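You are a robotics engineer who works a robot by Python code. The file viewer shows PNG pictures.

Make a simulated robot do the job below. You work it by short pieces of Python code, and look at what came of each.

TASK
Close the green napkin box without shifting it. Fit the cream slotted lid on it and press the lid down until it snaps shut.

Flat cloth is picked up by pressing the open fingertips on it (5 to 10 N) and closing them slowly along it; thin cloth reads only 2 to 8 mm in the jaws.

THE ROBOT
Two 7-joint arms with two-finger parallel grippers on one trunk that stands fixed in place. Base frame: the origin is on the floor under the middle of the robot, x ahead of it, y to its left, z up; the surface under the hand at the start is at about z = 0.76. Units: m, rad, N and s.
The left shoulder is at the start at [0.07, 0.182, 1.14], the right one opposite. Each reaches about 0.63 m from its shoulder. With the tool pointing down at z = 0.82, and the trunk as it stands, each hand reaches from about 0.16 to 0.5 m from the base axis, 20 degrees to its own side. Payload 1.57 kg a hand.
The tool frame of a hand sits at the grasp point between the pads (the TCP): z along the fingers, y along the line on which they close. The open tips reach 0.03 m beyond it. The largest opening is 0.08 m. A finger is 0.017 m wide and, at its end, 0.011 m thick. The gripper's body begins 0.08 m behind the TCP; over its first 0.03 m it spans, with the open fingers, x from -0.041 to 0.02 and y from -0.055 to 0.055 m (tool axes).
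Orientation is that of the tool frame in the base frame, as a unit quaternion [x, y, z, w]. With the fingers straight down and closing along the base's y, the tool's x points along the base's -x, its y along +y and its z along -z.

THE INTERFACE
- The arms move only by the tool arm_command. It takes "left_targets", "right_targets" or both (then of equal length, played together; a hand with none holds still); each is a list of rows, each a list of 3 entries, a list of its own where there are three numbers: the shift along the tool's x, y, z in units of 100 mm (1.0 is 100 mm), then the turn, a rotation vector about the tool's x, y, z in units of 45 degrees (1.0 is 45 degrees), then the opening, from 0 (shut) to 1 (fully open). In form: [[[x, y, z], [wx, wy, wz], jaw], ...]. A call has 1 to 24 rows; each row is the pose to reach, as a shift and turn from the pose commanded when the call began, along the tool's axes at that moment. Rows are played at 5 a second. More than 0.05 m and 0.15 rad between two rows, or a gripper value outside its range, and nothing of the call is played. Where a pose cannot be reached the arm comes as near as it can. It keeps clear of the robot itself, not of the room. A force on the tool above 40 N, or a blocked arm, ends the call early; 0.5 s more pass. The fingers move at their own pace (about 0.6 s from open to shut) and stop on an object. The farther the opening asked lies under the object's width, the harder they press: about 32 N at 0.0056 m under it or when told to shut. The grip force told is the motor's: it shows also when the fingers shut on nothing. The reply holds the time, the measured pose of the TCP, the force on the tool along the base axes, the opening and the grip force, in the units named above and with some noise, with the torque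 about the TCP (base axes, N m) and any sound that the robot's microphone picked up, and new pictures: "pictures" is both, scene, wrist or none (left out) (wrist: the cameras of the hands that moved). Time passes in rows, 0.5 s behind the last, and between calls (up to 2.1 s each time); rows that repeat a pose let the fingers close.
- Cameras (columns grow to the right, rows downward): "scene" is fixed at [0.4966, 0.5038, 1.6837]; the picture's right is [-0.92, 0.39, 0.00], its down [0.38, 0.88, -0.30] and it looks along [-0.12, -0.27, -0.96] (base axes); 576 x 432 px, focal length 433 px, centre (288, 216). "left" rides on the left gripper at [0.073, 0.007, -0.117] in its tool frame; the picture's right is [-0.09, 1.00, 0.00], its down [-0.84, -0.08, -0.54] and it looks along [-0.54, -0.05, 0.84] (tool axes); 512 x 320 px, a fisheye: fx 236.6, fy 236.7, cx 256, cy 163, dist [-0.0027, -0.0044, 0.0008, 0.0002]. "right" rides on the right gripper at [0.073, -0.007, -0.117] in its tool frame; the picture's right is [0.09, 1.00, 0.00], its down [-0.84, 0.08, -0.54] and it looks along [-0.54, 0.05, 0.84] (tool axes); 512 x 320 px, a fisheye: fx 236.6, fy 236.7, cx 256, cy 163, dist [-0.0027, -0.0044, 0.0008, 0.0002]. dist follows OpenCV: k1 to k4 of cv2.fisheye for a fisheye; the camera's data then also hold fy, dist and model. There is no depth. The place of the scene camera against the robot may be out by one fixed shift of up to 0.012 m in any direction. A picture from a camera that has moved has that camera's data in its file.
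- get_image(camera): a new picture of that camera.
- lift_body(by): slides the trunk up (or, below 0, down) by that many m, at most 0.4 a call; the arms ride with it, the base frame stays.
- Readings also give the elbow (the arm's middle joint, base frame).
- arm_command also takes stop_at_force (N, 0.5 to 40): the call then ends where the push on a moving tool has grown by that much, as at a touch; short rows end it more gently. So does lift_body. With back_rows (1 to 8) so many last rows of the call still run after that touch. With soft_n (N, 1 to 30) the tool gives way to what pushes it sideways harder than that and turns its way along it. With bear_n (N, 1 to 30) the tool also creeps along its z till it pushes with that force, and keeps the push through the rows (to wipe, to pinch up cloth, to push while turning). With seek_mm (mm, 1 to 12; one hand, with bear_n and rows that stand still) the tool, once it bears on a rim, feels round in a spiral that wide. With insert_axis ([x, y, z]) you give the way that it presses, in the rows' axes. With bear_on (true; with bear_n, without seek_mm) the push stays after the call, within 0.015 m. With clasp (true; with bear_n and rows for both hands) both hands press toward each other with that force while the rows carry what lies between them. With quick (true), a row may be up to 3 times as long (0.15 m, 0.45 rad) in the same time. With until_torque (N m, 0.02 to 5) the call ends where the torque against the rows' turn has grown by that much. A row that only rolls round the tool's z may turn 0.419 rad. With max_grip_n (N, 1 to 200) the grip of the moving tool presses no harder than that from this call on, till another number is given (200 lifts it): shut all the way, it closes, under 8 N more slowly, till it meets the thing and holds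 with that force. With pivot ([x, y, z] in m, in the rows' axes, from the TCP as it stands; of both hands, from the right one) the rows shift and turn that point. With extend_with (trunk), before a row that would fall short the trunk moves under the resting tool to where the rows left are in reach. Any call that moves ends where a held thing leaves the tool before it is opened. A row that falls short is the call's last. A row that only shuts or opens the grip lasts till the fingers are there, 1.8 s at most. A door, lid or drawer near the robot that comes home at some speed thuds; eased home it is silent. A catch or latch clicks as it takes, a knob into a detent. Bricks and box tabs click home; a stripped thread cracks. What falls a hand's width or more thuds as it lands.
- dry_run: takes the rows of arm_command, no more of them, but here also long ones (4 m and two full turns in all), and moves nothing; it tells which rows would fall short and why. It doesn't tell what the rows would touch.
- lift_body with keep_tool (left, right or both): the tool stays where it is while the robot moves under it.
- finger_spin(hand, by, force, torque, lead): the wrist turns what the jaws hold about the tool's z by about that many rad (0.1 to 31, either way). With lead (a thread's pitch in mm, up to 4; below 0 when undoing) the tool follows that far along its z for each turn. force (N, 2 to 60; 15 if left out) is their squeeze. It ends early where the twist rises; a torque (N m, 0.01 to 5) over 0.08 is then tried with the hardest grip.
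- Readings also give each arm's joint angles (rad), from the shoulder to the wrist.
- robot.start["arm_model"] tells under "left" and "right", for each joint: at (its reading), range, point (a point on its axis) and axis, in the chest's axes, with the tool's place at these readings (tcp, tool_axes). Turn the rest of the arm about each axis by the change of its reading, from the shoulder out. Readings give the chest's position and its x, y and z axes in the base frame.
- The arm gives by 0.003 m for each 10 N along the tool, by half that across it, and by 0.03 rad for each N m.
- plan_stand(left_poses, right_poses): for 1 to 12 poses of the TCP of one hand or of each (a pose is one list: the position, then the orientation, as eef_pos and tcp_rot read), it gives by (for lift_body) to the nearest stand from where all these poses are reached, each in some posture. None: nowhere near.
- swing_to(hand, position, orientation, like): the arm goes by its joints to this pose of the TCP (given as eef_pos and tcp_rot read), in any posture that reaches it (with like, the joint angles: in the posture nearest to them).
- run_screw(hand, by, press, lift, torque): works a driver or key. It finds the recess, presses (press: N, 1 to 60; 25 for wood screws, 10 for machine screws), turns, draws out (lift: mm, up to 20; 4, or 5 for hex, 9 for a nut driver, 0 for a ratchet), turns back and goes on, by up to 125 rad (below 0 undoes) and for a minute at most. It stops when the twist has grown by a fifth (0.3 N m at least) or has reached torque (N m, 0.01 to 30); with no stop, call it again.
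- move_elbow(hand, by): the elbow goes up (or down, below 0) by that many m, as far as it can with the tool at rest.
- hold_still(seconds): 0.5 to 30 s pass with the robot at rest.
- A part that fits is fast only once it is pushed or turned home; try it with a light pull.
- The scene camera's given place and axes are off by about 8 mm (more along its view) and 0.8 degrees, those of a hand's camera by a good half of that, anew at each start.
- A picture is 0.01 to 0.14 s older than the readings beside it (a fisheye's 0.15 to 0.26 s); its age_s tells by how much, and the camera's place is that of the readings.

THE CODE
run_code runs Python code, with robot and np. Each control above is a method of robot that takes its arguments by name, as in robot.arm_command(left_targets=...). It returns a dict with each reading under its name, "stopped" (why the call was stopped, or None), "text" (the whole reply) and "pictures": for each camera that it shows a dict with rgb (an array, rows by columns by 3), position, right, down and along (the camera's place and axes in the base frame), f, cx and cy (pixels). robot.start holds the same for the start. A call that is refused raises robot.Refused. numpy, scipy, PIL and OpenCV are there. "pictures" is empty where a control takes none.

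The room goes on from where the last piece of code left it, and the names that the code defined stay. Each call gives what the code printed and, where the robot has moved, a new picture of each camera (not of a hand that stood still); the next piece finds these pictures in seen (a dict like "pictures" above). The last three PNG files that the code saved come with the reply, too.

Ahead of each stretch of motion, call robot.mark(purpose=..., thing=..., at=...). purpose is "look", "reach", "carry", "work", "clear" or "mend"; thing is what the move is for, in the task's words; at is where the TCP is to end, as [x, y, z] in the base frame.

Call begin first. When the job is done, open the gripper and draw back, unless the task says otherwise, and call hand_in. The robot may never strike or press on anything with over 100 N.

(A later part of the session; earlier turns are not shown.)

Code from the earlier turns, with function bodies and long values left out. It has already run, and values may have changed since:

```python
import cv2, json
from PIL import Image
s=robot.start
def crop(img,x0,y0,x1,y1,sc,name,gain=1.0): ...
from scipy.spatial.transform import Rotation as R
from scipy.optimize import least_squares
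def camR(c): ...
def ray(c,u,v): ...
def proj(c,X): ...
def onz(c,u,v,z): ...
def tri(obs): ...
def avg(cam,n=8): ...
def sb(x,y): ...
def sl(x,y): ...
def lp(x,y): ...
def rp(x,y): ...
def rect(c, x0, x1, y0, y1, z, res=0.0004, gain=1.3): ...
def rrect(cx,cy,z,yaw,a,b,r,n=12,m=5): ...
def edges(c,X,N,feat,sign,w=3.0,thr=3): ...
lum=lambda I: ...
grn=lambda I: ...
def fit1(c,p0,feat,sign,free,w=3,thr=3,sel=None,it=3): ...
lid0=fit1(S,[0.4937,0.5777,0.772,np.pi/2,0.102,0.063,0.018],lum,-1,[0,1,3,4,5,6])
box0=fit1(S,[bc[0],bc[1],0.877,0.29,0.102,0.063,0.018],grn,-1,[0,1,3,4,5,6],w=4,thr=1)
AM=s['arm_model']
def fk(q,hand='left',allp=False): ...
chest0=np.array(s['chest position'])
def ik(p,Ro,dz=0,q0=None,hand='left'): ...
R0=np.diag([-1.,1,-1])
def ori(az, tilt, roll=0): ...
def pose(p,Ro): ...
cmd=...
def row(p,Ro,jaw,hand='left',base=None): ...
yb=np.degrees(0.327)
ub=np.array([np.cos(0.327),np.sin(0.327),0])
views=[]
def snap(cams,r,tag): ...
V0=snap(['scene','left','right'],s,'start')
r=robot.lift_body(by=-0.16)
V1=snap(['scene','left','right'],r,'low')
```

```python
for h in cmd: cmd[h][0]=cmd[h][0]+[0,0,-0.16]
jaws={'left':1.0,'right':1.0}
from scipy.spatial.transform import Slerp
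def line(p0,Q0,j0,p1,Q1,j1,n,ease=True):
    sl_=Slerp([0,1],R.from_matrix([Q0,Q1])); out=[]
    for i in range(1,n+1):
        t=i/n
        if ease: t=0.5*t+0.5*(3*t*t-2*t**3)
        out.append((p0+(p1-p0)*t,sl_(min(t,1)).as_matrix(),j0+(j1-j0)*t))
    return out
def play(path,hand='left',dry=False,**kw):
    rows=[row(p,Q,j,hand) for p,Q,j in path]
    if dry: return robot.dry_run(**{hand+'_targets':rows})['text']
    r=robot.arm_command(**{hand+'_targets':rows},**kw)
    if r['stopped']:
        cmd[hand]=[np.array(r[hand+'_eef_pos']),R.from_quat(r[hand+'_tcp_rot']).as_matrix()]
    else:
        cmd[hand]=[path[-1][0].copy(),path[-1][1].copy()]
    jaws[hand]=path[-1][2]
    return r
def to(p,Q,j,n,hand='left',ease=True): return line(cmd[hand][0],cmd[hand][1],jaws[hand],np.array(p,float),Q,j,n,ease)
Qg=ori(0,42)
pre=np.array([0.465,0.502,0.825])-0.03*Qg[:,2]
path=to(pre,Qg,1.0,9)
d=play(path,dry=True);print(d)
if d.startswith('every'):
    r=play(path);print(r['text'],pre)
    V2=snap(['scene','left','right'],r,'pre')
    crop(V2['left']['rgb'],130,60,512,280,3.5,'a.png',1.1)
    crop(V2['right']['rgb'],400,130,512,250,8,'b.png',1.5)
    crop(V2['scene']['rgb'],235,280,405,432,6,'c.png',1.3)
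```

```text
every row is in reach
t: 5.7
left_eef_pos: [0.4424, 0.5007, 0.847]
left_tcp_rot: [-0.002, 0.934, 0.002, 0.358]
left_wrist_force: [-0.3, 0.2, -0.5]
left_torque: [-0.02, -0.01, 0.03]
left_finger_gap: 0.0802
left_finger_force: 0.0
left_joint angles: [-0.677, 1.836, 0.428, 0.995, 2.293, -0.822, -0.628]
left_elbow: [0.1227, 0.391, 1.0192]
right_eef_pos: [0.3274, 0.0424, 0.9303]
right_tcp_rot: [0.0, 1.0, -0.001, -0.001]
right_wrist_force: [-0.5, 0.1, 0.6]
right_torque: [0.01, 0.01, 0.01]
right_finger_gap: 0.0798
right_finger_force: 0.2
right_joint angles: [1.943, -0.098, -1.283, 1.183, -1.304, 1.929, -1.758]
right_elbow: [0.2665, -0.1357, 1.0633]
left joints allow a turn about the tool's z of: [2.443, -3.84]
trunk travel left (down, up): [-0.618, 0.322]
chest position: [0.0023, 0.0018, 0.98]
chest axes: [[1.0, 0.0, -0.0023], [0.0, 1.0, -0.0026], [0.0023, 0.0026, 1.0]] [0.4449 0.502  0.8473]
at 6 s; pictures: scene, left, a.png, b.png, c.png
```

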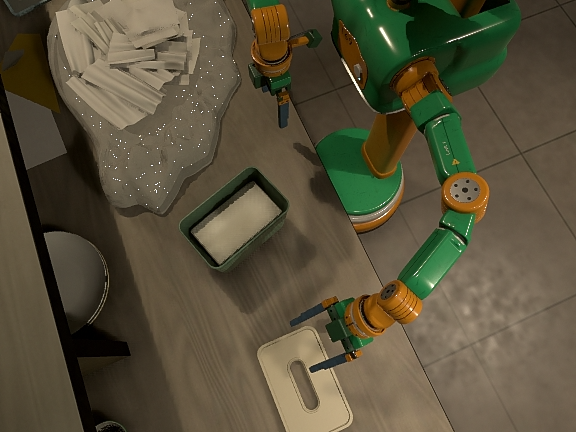

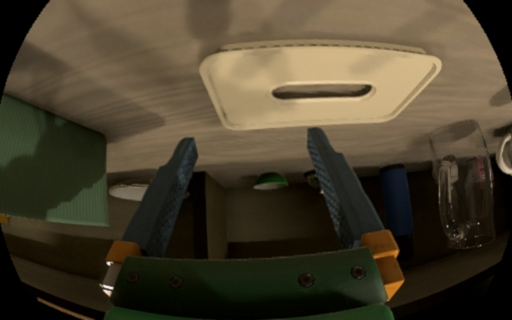

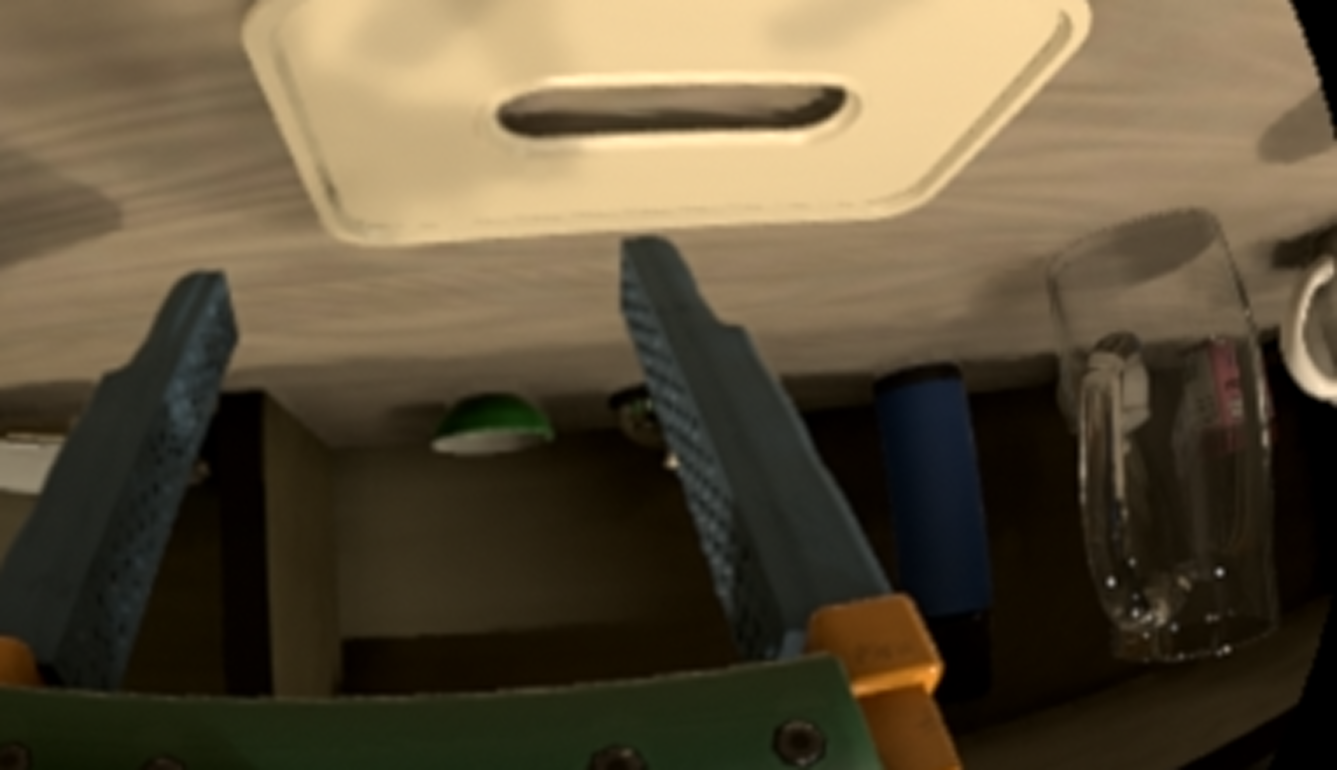

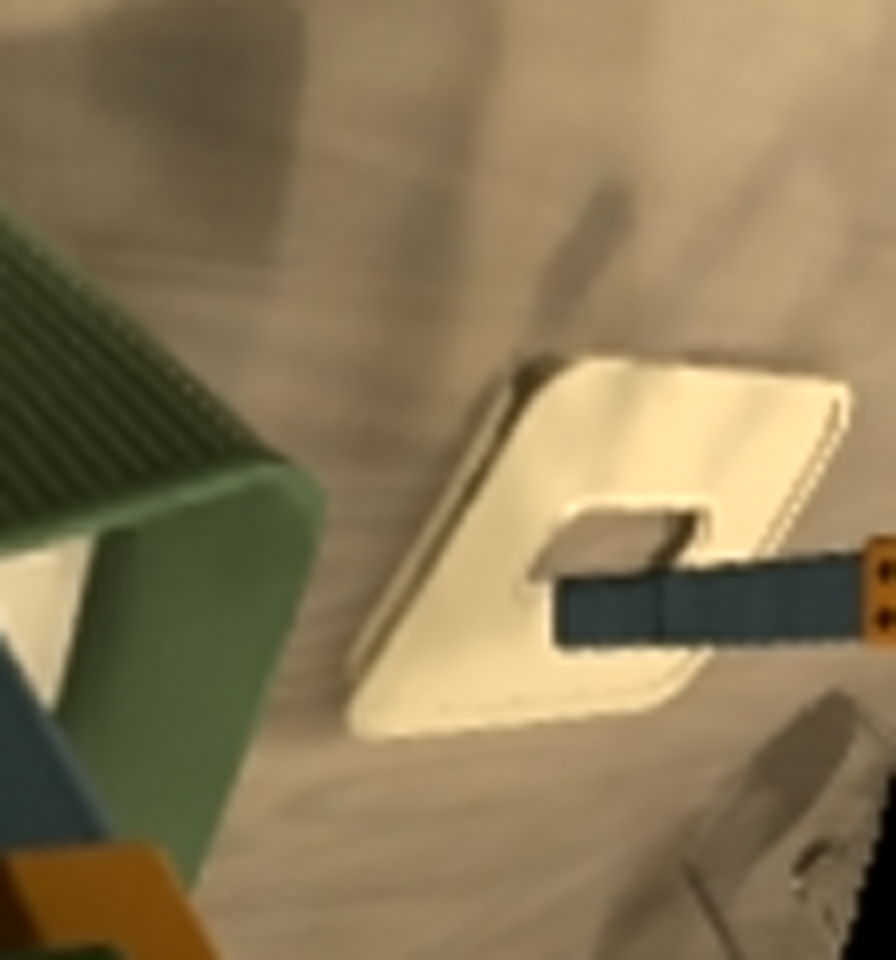

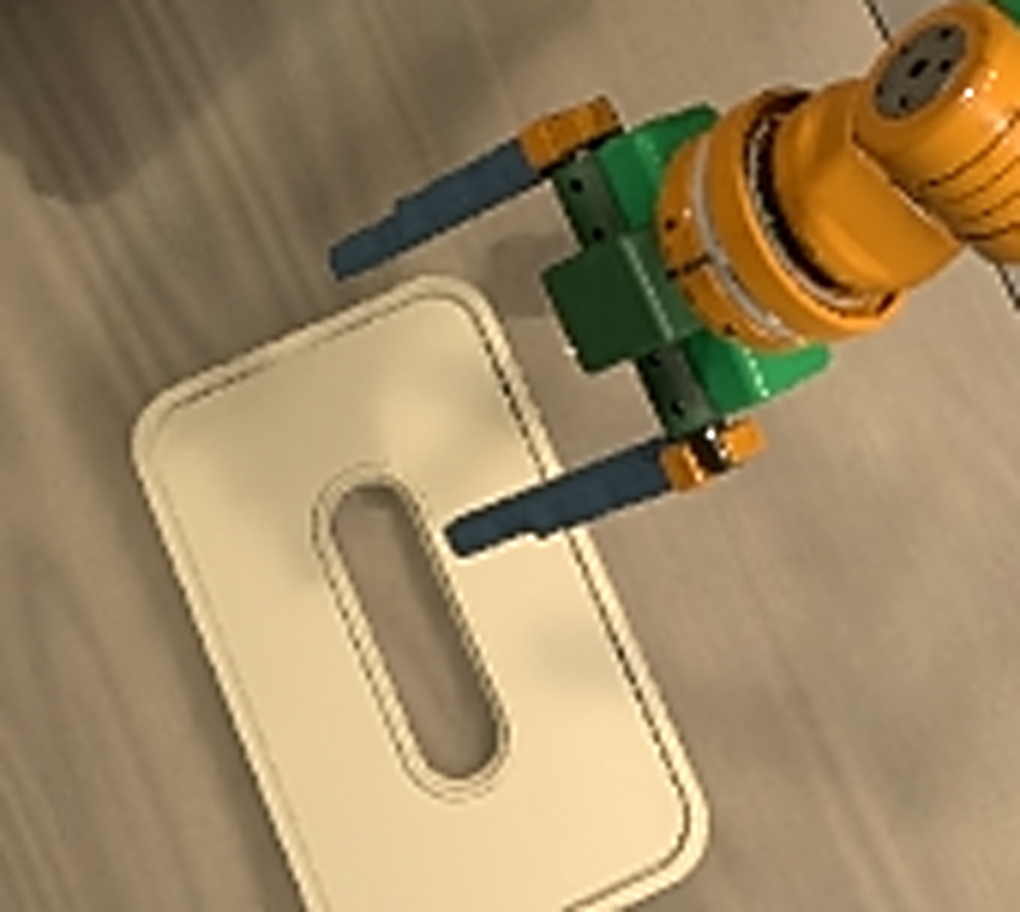

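```python
crop(V2['left']['rgb'],170,25,330,170,8,'a.png',1.15)
crop(V2['left']['rgb'],295,25,455,170,8,'b.png',1.15)
crop(V2['left']['rgb'],0,80,160,240,7,'c.png',1.6)
for v in views:
    if v['name']!='scene':
        print(v['name'],v['tag'],v['rot'].T@(v['position']-v['tcp']),(v['rot'].T@camR(v)).T.ravel())
c=V2['left']
for sy in (-1,1):
    for sx in (1,-1):
        X=c['tcp']+c['rot']@np.array([sx*0.0085,sy*0.04,0.03])
        print(sy,sx,proj(c,X),proj(V2['scene'],X),proj(V2['right'],X))
```

```text
left start [ 0.0732  0.0073 -0.1182] [-0.0895  0.996   0.0029 -0.838  -0.0737 -0.5406 -0.5381 -0.0508  0.8413]
right start [ 0.0729 -0.007  -0.1159] [ 0.0933  0.9956 -0.0025 -0.8373  0.0771 -0.5412 -0.5386  0.0525  0.8409]
left low [ 0.0741  0.0061 -0.1184] [-0.0888  0.996  -0.0001 -0.8382 -0.0748 -0.5402 -0.5381 -0.0479  0.8416]
right low [ 0.0751 -0.0066 -0.1155] [ 0.0922  0.9957 -0.0002 -0.8361  0.0773 -0.543  -0.5406  0.0502  0.8398]
left pre [ 0.0736  0.0076 -0.1179] [-0.0932  0.9957  0.0008 -0.8363 -0.0778 -0.5427 -0.5404 -0.0513  0.84  ]
right pre [ 0.075  -0.0066 -0.1155] [ 0.092   0.9957 -0.0004 -0.8362  0.077  -0.5429 -0.5405  0.0502  0.8398]
-1 1 [[197.4    131.5404]] [[298.3235 320.2052]] [[465.9217 204.9886]]
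-1 -1 [[202.2099 152.2854]] [[292.4254 322.4994]] [[465.6665 213.7587]]
1 1 [[312.0055 121.7377]] [[315.4098 359.9203]] [[484.5538 204.0261]]
1 -1 [[311.5746 143.4109]] [[309.6129 362.8827]] [[484.3639 212.004 ]]
at 6 s; pictures: a.png, b.png, c.png
```

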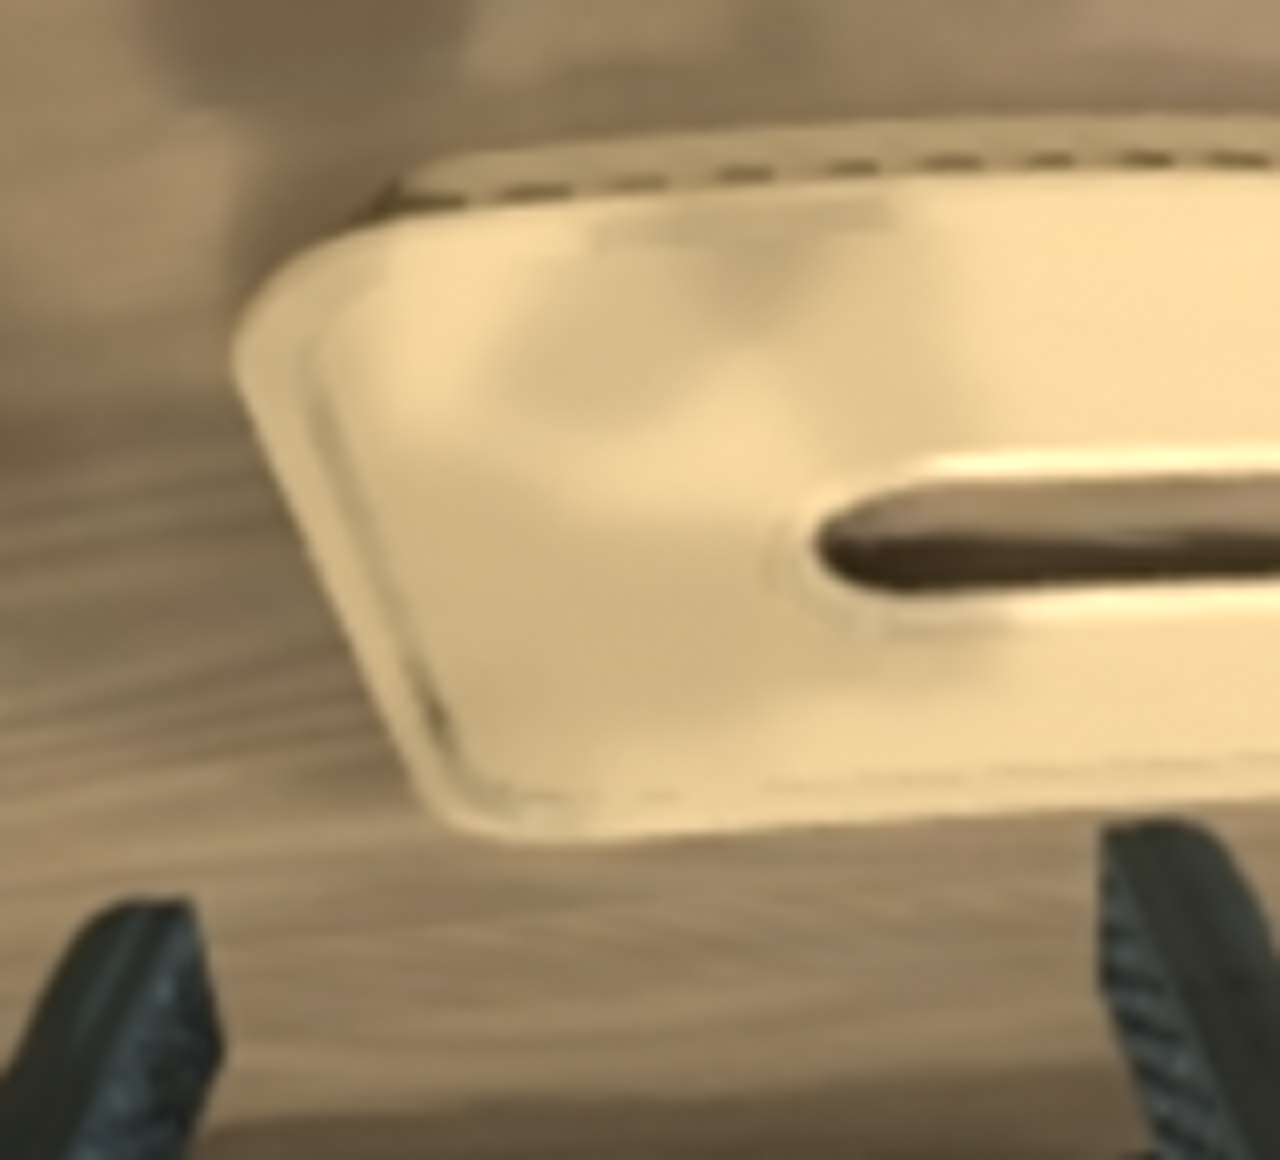

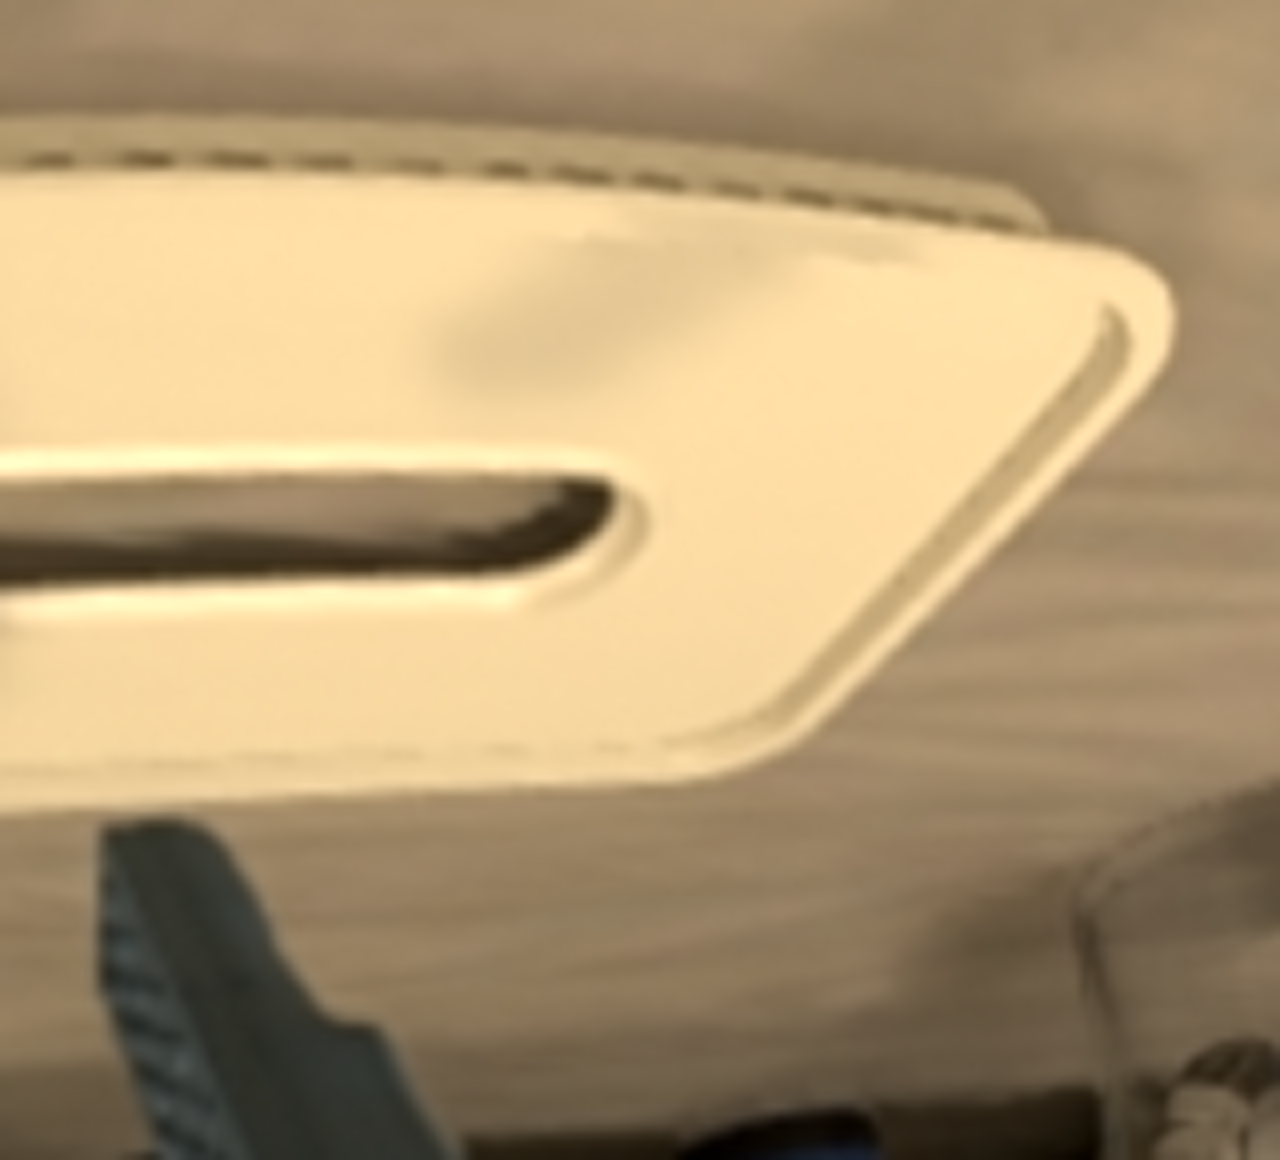

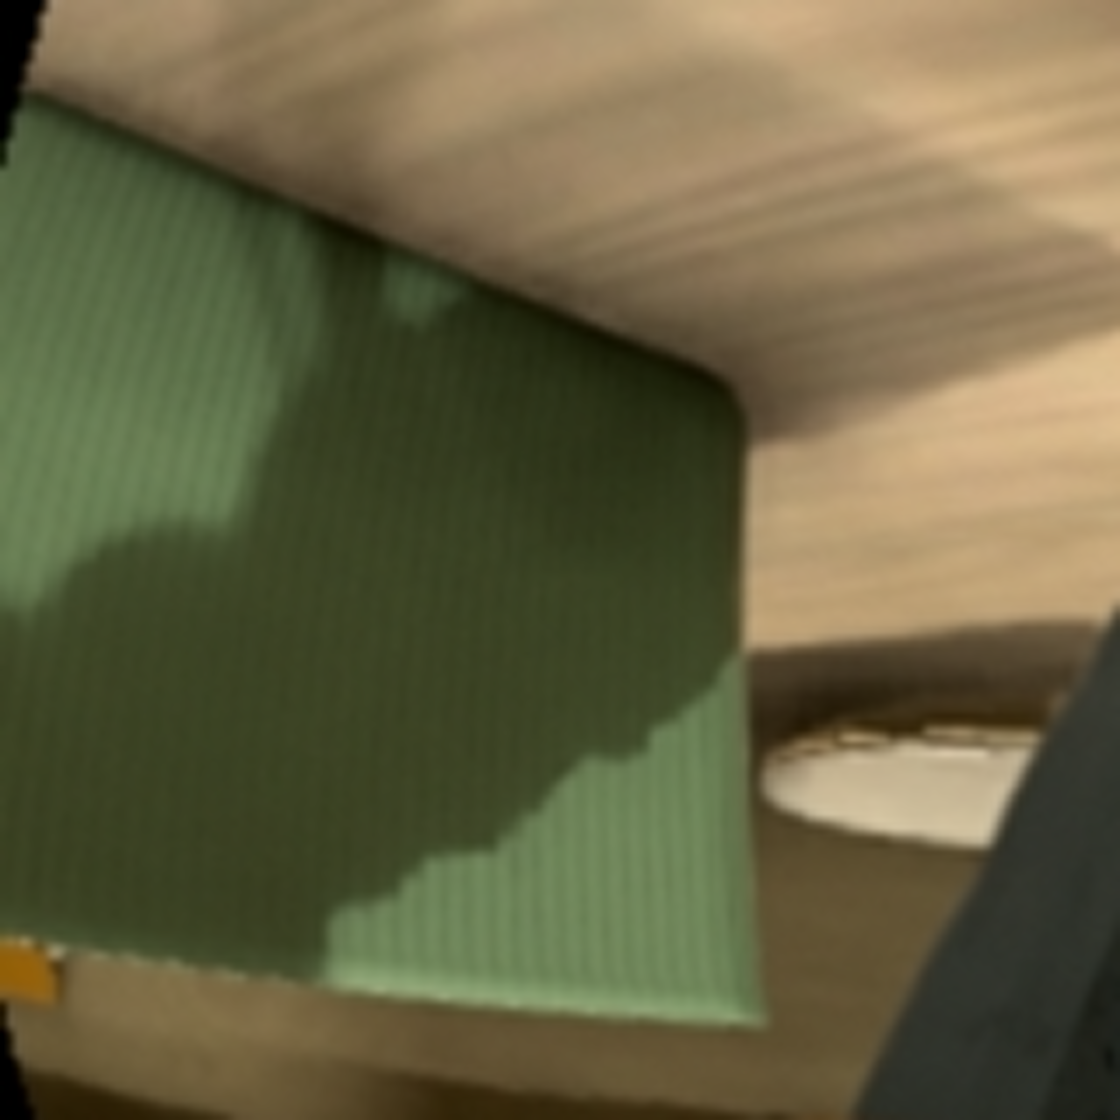

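```python
tiles=[];info=[]
for V in (V0,V1,V2):
    c=V['scene']
    for h in ('left','right'):
        for sy in (-1,1):
            hc=V[h]; X=np.array([hc['tcp']+hc['rot']@np.array([sx*0.008,sy*yy,0.03]) for sx,yy in ((1,0.04),(-1,0.04),(-1,0.049),(1,0.049))])
            uv=proj(c,X); u0,v0=np.round(uv.mean(0)).astype(int)-14
            if sy==-1 and not (V is V2 and h=='left'): continue
            if V is V2 and h=='right': continue
            im=cv2.resize(np.clip(c['rgb'][v0:v0+30,u0:u0+30]*1.7,0,255).astype(np.uint8),None,fx=14,fy=14,interpolation=cv2.INTER_CUBIC)
            for k,p in enumerate(uv): cv2.circle(im,tuple(int(x) for x in (p-[u0,v0])*14),3,(255,0,0) if k<2 else (0,255,255),-1)
            tiles.append(im);info.append((c['tag'],h,sy,u0,v0,((uv-[u0,v0])*14).round().tolist()))
for i in info: print(i)
Image.fromarray(np.vstack([np.hstack(tiles[:3]),np.hstack(tiles[3:6])])).save('a.png')
crop(V2['right']['rgb'],170,100,360,180,7,'b.png',2.0)
```

```text
('start', 'left', 1, np.int64(407), np.int64(202), [[241.0, 130.0], [110.0, 186.0], [149.0, 260.0], [282.0, 204.0]])
('start', 'right', 1, np.int64(269), np.int64(56), [[248.0, 148.0], [126.0, 193.0], [155.0, 252.0], [277.0, 207.0]])
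('low', 'left', 1, np.int64(382), np.int64(228), [[234.0, 136.0], [126.0, 182.0], [157.0, 243.0], [265.0, 196.0]])
('low', 'right', 1, np.int64(270), np.int64(105), [[232.0, 145.0], [131.0, 183.0], [155.0, 234.0], [257.0, 195.0]])
('pre', 'left', -1, np.int64(280), np.int64(305), [[254.0, 214.0], [176.0, 244.0], [150.0, 182.0], [228.0, 153.0]])
('pre', 'left', 1, np.int64(300), np.int64(350), [[213.0, 140.0], [137.0, 179.0], [165.0, 245.0], [241.0, 205.0]])
at 6 s; pictures: a.png, b.png
```

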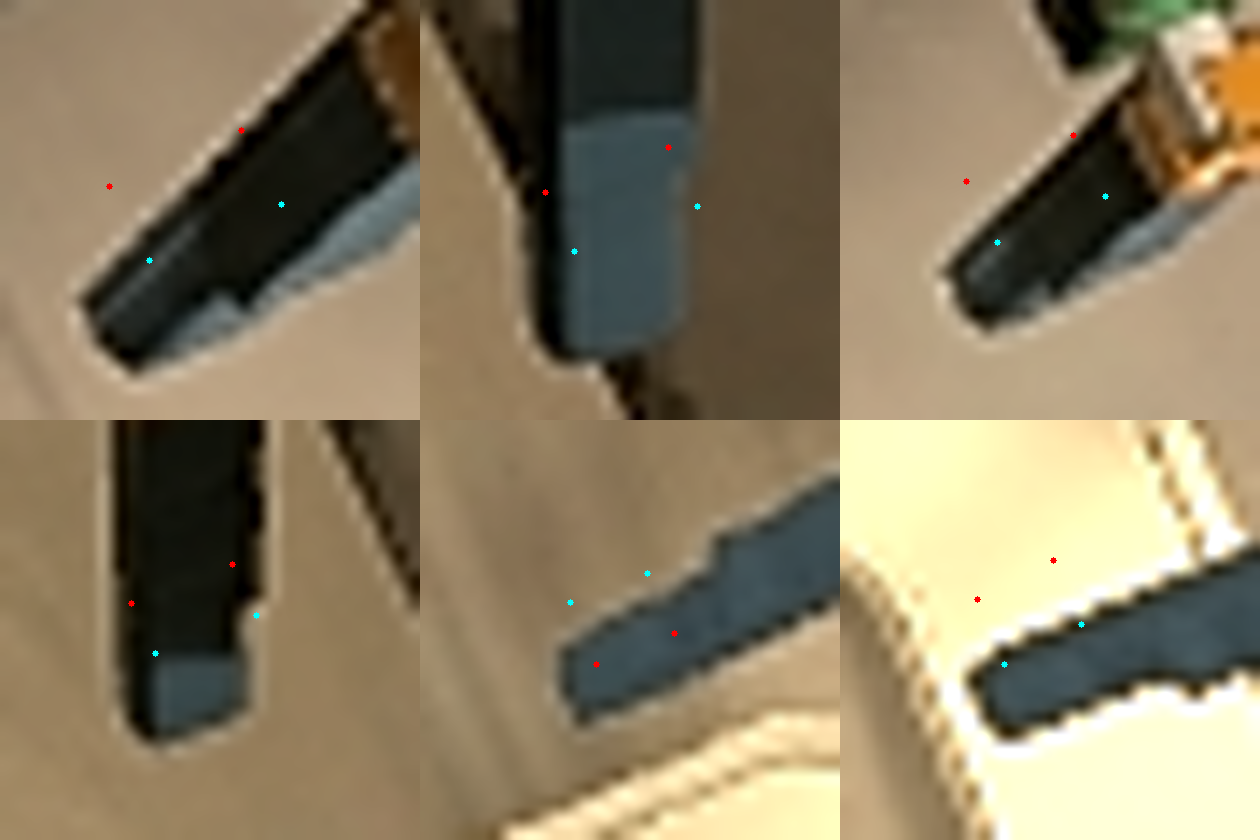

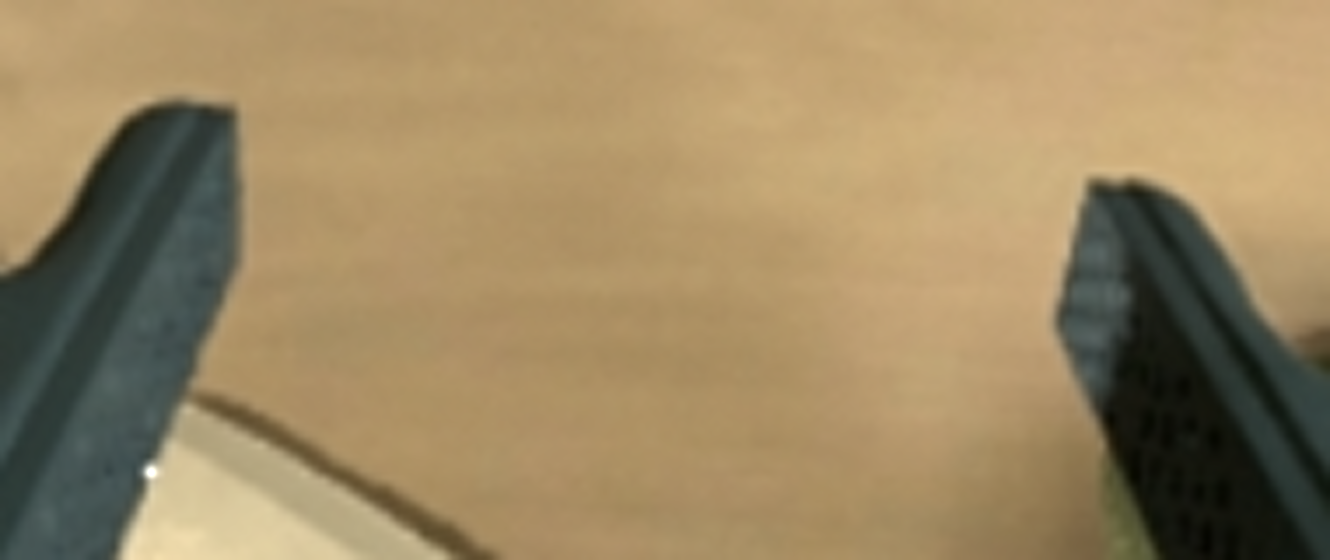

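```python
VV={'start':V0,'low':V1,'pre':V2}
par={}
def addp(n,v,sd): par[n]=[np.atleast_1d(np.array(v,float)),np.atleast_1d(np.array(v,float)),np.ones(np.size(v))*np.array(sd)]
addp('scene',np.zeros(6),[.01,.01,.015,.012,.012,.012]);addp('left',np.zeros(6),[.004]*3+[.007]*3);addp('right',np.zeros(6),[.004]*3+[.007]*3)
def addview(t):
    for h in('left','right'):
        addp(t+h,np.zeros(6),[.0007]*3+[.002]*3); addp(t+h+'T',np.zeros(3),.0007)
for t in VV: addview(t)
addp('lid',[0.487,0.567,0.772,np.pi/2],1);addp('lidsz',[0.1018,0.065,0.02],1);addp('slot',[0.048,0.0155,-0.002],[1,1,.002])
addp('box',[0.489,0.222,0.877,0.327],1);addp('boxsz',[0.1,0.0634,0.02],1);addp('fing',[0.008,0.03],[.001,.001])
def val(): return {k:v[0] for k,v in par.items()}
def ccam(c,p):
    d=dict(c); Rm=camR(c); e=p[c['name']].copy()
    if c['name']!='scene' and c['tag']+c['name'] in p: e=e+p[c['tag']+c['name']]
    d['position']=c['position']+Rm@e[:3]; Rm=Rm@R.from_rotvec(e[3:]).as_matrix()
    d['right'],d['down'],d['along']=Rm.T; return d
tips=[]
def tp(tag,cam,hand,sx,y,u,v,sd=0.5): tips.append((tag,cam,hand,sx,y,u,v,sd))
for tag,h,u0,v0,l in [('start','left',407,202,[(-1,.04,78,302),(-1,.049,122,370)]),('start','right',269,56,[(-1,.049,142,366),(1,.049,264,322)]),
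  ('low','left',382,228,[(-1,.04,102,272),(-1,.049,138,331)]),('low','right',270,105,[(-1,.049,146,326),(1,.049,247,291)]),
  ('pre','left',280,305,[(-1,-.04,158,307)]),('pre','left',300,350,[(-1,.04,126,253)])]:
    for sx,y,a,b in l: tp(tag,'scene',h,sx,y,u0+a/14,v0+b/14)
for tag in VV:
    for sx,y,u,v in [(1,-.04,193.75,137.25),(-1,-.04,198.25,156.9),(1,.04,307.75,128.25),(-1,.04,307.4,148.5)]: tp(tag,'left','left',sx,y,u,v,0.7)
    for sx,y,u,v in [(1,-.04,236,106),(-1,-.04,242,260),(1,.04,1089,178),(-1,.04,1055,322)]: tp(tag,'right','right',sx,y,170+u/7,100+v/7,0.7)
tp('pre','right','left',1,-.049,469.5,202.25,3);tp('pre','right','left',-1,-.049,469.5,210.75,3)
def curve(name,p):
    if name=='lid': return rrect(*p['lid'],*p['lidsz'])
    if name=='slot':
        l=p['lid'];q=p['slot']; return rrect(l[0],l[1],l[2]+q[2],l[3],q[0],q[1],q[1]*0.999,n=4,m=4)
    if name=='box': return rrect(*p['box'],*p['boxsz'])
EO={}
pts_obs=[]
def resid(p):
    out=[(p[k]-v[1])/v[2] for k,v in par.items()]
    cc={}
    def C(t,k):
        if (t,k) not in cc: cc[t,k]=ccam(VV[t][k],p)
        return cc[t,k]
    for tag,cam,h,sx,y,u,v,sd in tips:
        hc=VV[tag][h]; X=hc['tcp']+p[tag+h+'T']+hc['rot']@np.array([sx*p['fing'][0],y,p['fing'][1]])
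        out.append((proj(C(tag,cam),X)[0]-[u,v])/sd)
    cv={}
    for (tag,cam,name),(I,U,Nn,sd) in EO.items():
        if name not in cv: cv[name]=curve(name,p)[0]
        e=((proj(C(tag,cam),cv[name][I])-U)*Nn).sum(1)/0.4
        out.append(np.sign(e)*np.sqrt(np.log1p(e*e))*0.4/sd)
    return np.concatenate(out)
def solve(keys=None):
    keys=keys or list(par); p=val()
    def un(x):
        q=dict(p);i=0
        for k in keys: n=len(p[k]);q[k]=x[i:i+n];i+=n
        return q
    r=least_squares(lambda x:resid(un(x)),np.concatenate([p[k] for k in keys]),x_scale=0.001,max_nfev=25)
    q=un(r.x); sd=un(np.sqrt(np.diag(np.linalg.pinv(r.jac.T@r.jac))))
    for k in keys: par[k][0]=q[k]
    return r.cost,sd
def grab(tag,cam,name,feat,sign,w,thr,sel=None,sd=0.7):
    p=val(); X,N=curve(name,p); E=edges(ccam(VV[tag][cam],p),X,N,feat,sign,w,thr)
    if sel: E=[e for e in E if sel(e[1],N[e[0]])]
    if E: EO[tag,cam,name]=([e[0] for e in E],np.array([e[1] for e in E]),np.array([e[2] for e in E]),sd)
def over(tag,cam,names,box,sc,gain=1.3):
    p=val(); c=ccam(VV[tag][cam],p); x0,y0,x1,y1=box
    im=cv2.resize(np.clip(c['rgb'][y0:y1,x0:x1]*gain,0,255).astype(np.uint8),None,fx=sc,fy=sc,interpolation=cv2.INTER_CUBIC)
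    for n in names:
        for q in proj(c,curve(n,p)[0]): cv2.circle(im,tuple(int(x) for x in (q-[x0,y0])*sc),2,(255,0,0),-1)
        if (tag,cam,n) in EO:
            for q in EO[tag,cam,n][1]: cv2.circle(im,tuple(int(x) for x in (q-[x0,y0])*sc),2,(0,80,255),-1)
    return im
par['lid'][0]=lid0[0][:4].copy();par['box'][0]=box0[0][:4].copy()
grab('start','scene','lid',lum,-1,1.5,3);grab('start','scene','slot',lum,1,1.5,3,sd=1.5);grab('start','scene','box',grn,-1,1.5,1,sel=lambda u,n:n[1]<0.45)
par['lid'][2]=np.array([1,1,.002,1]);par['box'][2]=np.array([1,1,.005,1])
print(solve()[0]);p=val()
for k in('scene','left','right','lid','lidsz','slot','box','boxsz','fing'):print(k,p[k])
Image.fromarray(np.vstack([over(t,'left',['lid','slot','box'],(0,20,512,270),2.5) for t in ('start','pre')])).save('a.png')
Image.fromarray(np.vstack([over(t,'right',['lid','slot','box'],(290,100,512,260),4,1.6) for t in ('start','low')])).save('b.png')
```

```text
13.597956952438828
scene [ 0.     -0.0109 -0.0067  0.0013  0.0019 -0.0016]
left [ 0.003  -0.0031 -0.0009  0.0023  0.002  -0.0023]
right [-0.0053  0.0047  0.0084 -0.0031 -0.0046  0.0045]
lid [0.4875 0.5694 0.772  1.5727]
lidsz [0.1028 0.0657 0.0207]
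slot [ 0.0486  0.014  -0.0021]
box [0.4887 0.2213 0.877  0.3276]
boxsz [0.1011 0.0632 0.0201]
fing [0.008  0.0295]
at 6 s; pictures: a.png, b.png
```

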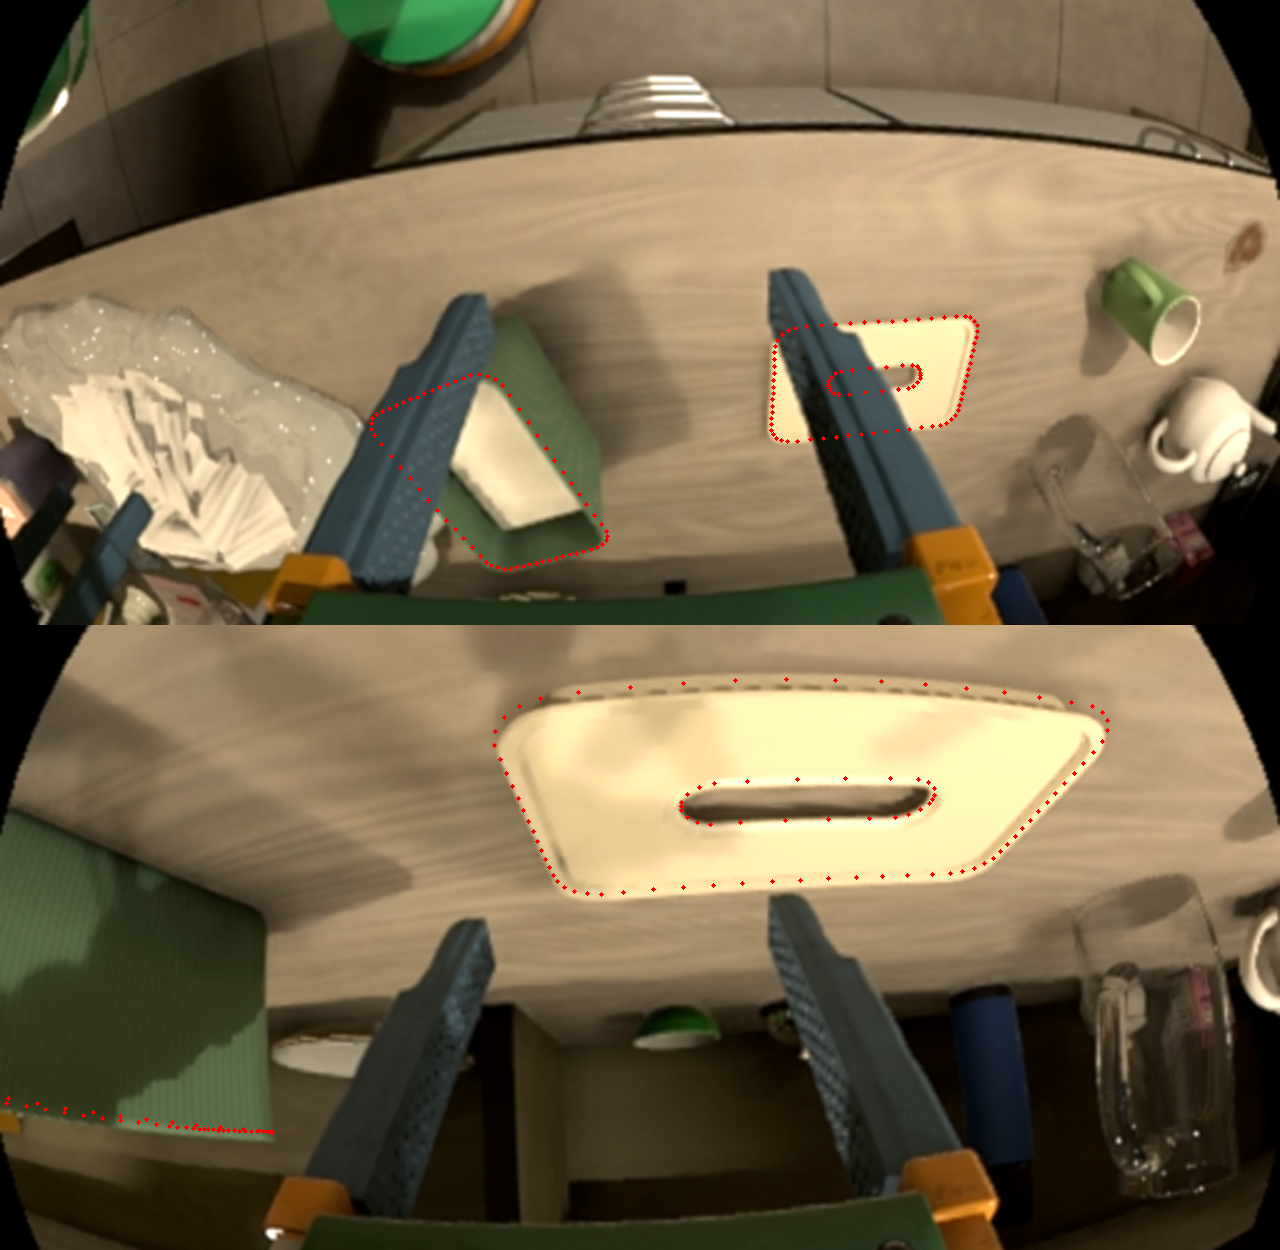

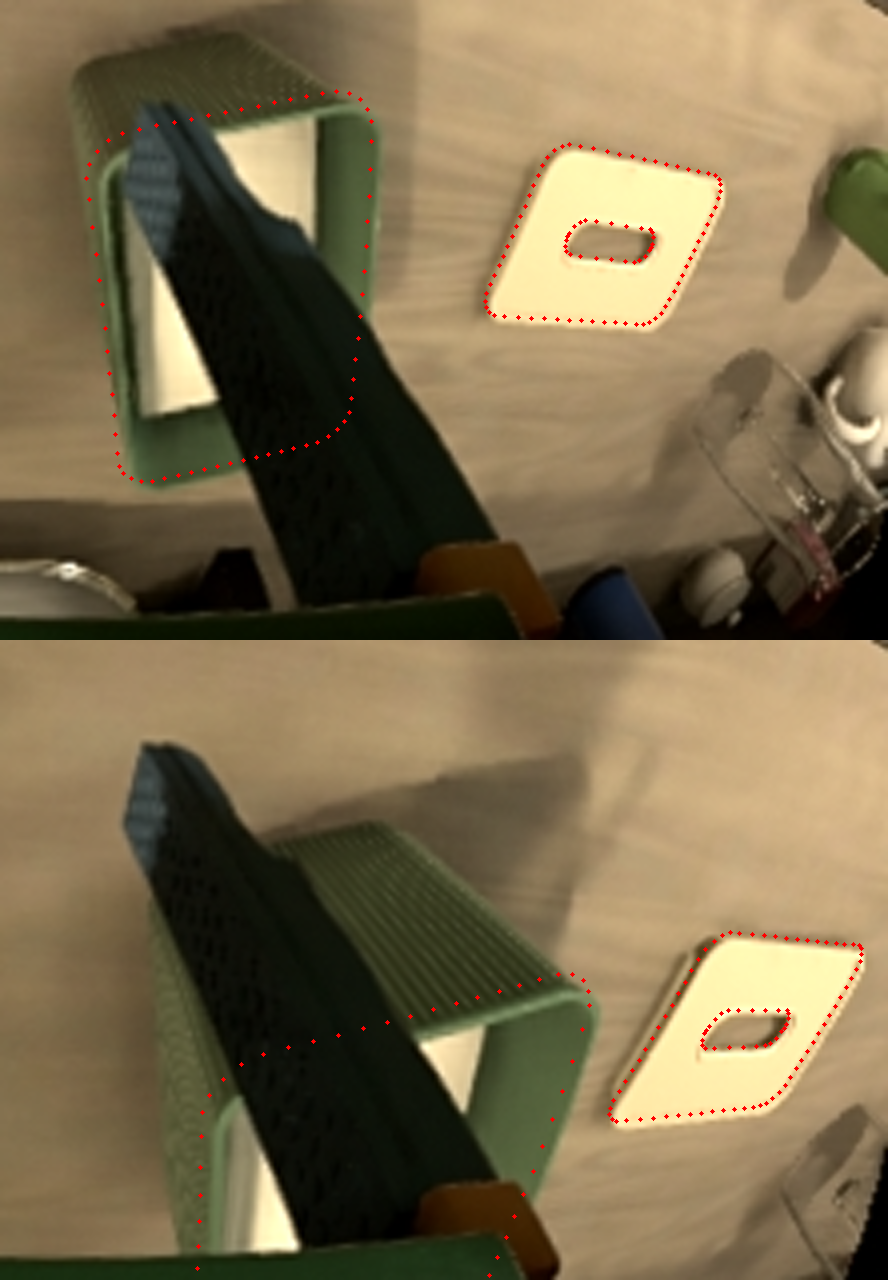

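```python
par['lid'][2][:]=1;par['box'][2][:]=1
par['lid'][0][2]=0.775;par['box'][0][2]=0.882
from matplotlib.path import Path as _P
```

```text
Traceback (most recent call last):
  File "code12", line 4, in <module>
    from matplotlib.path import Path as _P
ModuleNotFoundError: No module named 'matplotlib'
at 6 s; pictures: none, as the robot has not moved
```

```python
FM={'left':[np.array([(306,126),(321,126),(333,150),(344,152),(386,232),(400,320),(100,320),(120,242),(160,166),(183,136),(195,136),(200,157),(166,255),(343,248),(306,149)],np.float32)],
    'right':[np.array([(325,124),(337,126),(355,150),(365,154),(415,236),(440,320),(90,320),(118,218),(165,139),(190,113),(205,113),(206,138),(168,242),(364,250),(319,147)],np.float32)]}
def free(cam,u,m=3): return cv2.pointPolygonTest(FM[cam][0],(float(u[0]),float(u[1])),True)<-m
for it,w in enumerate((3,2,1.5)):
    for t,cam in [('start','left'),('low','left'),('pre','left'),('start','right'),('low','right')]:
        grab(t,cam,'lid',lum,-1,w,5,sel=lambda u,n:free(cam,u),sd=1.0)
    grab('pre','left','slot',lum,1,w,5,sel=lambda u,n:abs(n[1])>0.8,sd=1.5)
    grab('start','left','box',grn,-1,w,1.5,sel=lambda u,n:free('left',u) and (n@[0.6,-0.8,0])>0.2,sd=1.0)
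    grab('start','right','box',grn,-1,w,1.5,sel=lambda u,n:free('right',u) and (n@[0.5,0.86,0])>0.2,sd=1.0)
    grab('low','right','box',grn,-1,w+1,1.5,sel=lambda u,n:free('right',u) and (n@[0.5,0.86,0])>0.2,sd=1.0)
    # top edge of the box seen edge-on from the left hand
    p=val();X,N=curve('box',p);I=[i for i in range(len(X)) if N[i]@[-0.32,0.947,0]>0.999]
    uv=proj(ccam(V2['left'],p),X[I]);xs=np.array([60,200,330,550,750])/7;ys=80+np.array([945,966,985,1011,1027])/7
    ok=(uv[:,0]>xs[0])&(uv[:,0]<xs[-1])
    EO['pre','left','box']=(list(np.array(I)[ok]),np.c_[uv[ok,0],np.interp(uv[ok,0],xs,ys)],np.tile([-0.11,0.994],(ok.sum(),1)),1.0)
    cost,sd=solve();print(cost)
p=val()
for k in p:print(k,p[k],sd[k])
Image.fromarray(np.vstack([over(t,'left',['lid','slot','box'],(0,20,512,270),2.5) for t in ('start','pre')])).save('a.png')
Image.fromarray(np.vstack([over(t,'right',['lid','slot','box'],(290,100,512,260),4,1.6) for t in ('start','low')])).save('b.png')
Image.fromarray(over('start','scene',['lid','slot','box'],(160,150,380,432),4.5)).save('c.png')
c=ccam(V2['left'],p)
for z in (0.758,0.76,0.762,0.764): print(z,'plug foot',onz(c,170+1100/8,25+115/8,z),onz(c,170+500/8,25+152/8,z),'box foot',onz(c,40/7,80+90/7,z),onz(c,690/7,80+365/7,z))
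```

```text
26.03545194609348
24.864545853162245
24.91803917732583
scene [ 0.     -0.0122 -0.0071 -0.      0.0018 -0.0006] [0.0034 0.0027 0.0016 0.0032 0.0042 0.0018]
left [ 0.0019 -0.0026 -0.0019  0.0033  0.0083 -0.0034] [0.0007 0.0009 0.0009 0.0025 0.0025 0.0022]
right [-0.0045  0.0054  0.0081  0.0007 -0.0086  0.0029] [0.0007 0.0009 0.001  0.0035 0.0022 0.0023]
startleft [ 0.0001 -0.0001 -0.0001 -0.0006  0.0006  0.0003] [0.0006 0.0006 0.0006 0.0017 0.0016 0.0017]
startleftT [0.0002 0.0002 0.0003] [0.0005 0.0005 0.0006]
startright [-0.0001 -0.0005 -0.      0.0008 -0.0008  0.0001] [0.0006 0.0006 0.0006 0.0018 0.0016 0.0017]
startrightT [ 0.0004 -0.0001  0.0002] [0.0005 0.0005 0.0006]
lowleft [ 0.0006  0.0002  0.0003 -0.0003  0.0006  0.0003] [0.0006 0.0006 0.0006 0.0017 0.0016 0.0018]
lowleftT [-0.0001  0.      0.0001] [0.0005 0.0005 0.0006]
lowright [ 0.      0.0004  0.0001 -0.0004  0.0002 -0.0001] [0.0006 0.0006 0.0006 0.0018 0.0016 0.0016]
lowrightT [-0.0002  0.0003 -0.0001] [0.0005 0.0005 0.0006]
preleft [-0.0006 -0.0002 -0.0003  0.0012 -0.0005 -0.0009] [0.0006 0.0006 0.0006 0.0018 0.0018 0.0017]
preleftT [-0.     -0.0004 -0.0001] [0.0006 0.0005 0.0006]
preright [-0.0001  0.0003  0.0001 -0.0004 -0.0001  0.0002] [0.0006 0.0006 0.0006 0.0019 0.0019 0.0019]
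prerightT [-0.0003  0.0001 -0.    ] [0.0006 0.0006 0.0006]
lid [0.4881 0.5693 0.7747 1.5692] [0.0009 0.0007 0.001  0.0037]
lidsz [0.1026 0.0658 0.021 ] [0.0004 0.0003 0.001 ]
slot [ 0.0483  0.0139 -0.0021] [0.0006 0.0013 0.0019]
box [0.4887 0.2231 0.882  0.3283] [0.0007 0.0006 0.001  0.0063]
boxsz [0.1005 0.0632 0.0208] [0.0004 0.0006 0.0017]
fing [0.008  0.0292] [0.0001 0.0008]
0.758 plug foot [0.4323 0.5475 0.758 ] [0.4324 0.4927 0.758 ] box foot [0.4048 0.2434 0.758 ] [0.5425 0.2893 0.758 ]
0.76 plug foot [0.4303 0.5469 0.76  ] [0.4304 0.493  0.76  ] box foot [0.4032 0.2476 0.76  ] [0.5387 0.2928 0.76  ]
0.762 plug foot [0.4283 0.5463 0.762 ] [0.4284 0.4932 0.762 ] box foot [0.4016 0.2518 0.762 ] [0.5349 0.2963 0.762 ]
0.764 plug foot [0.4262 0.5457 0.764 ] [0.4264 0.4935 0.764 ] box foot [0.4    0.2561 0.764 ] [0.5312 0.2998 0.764 ]
at 6 s; pictures: a.png, b.png, c.png
```

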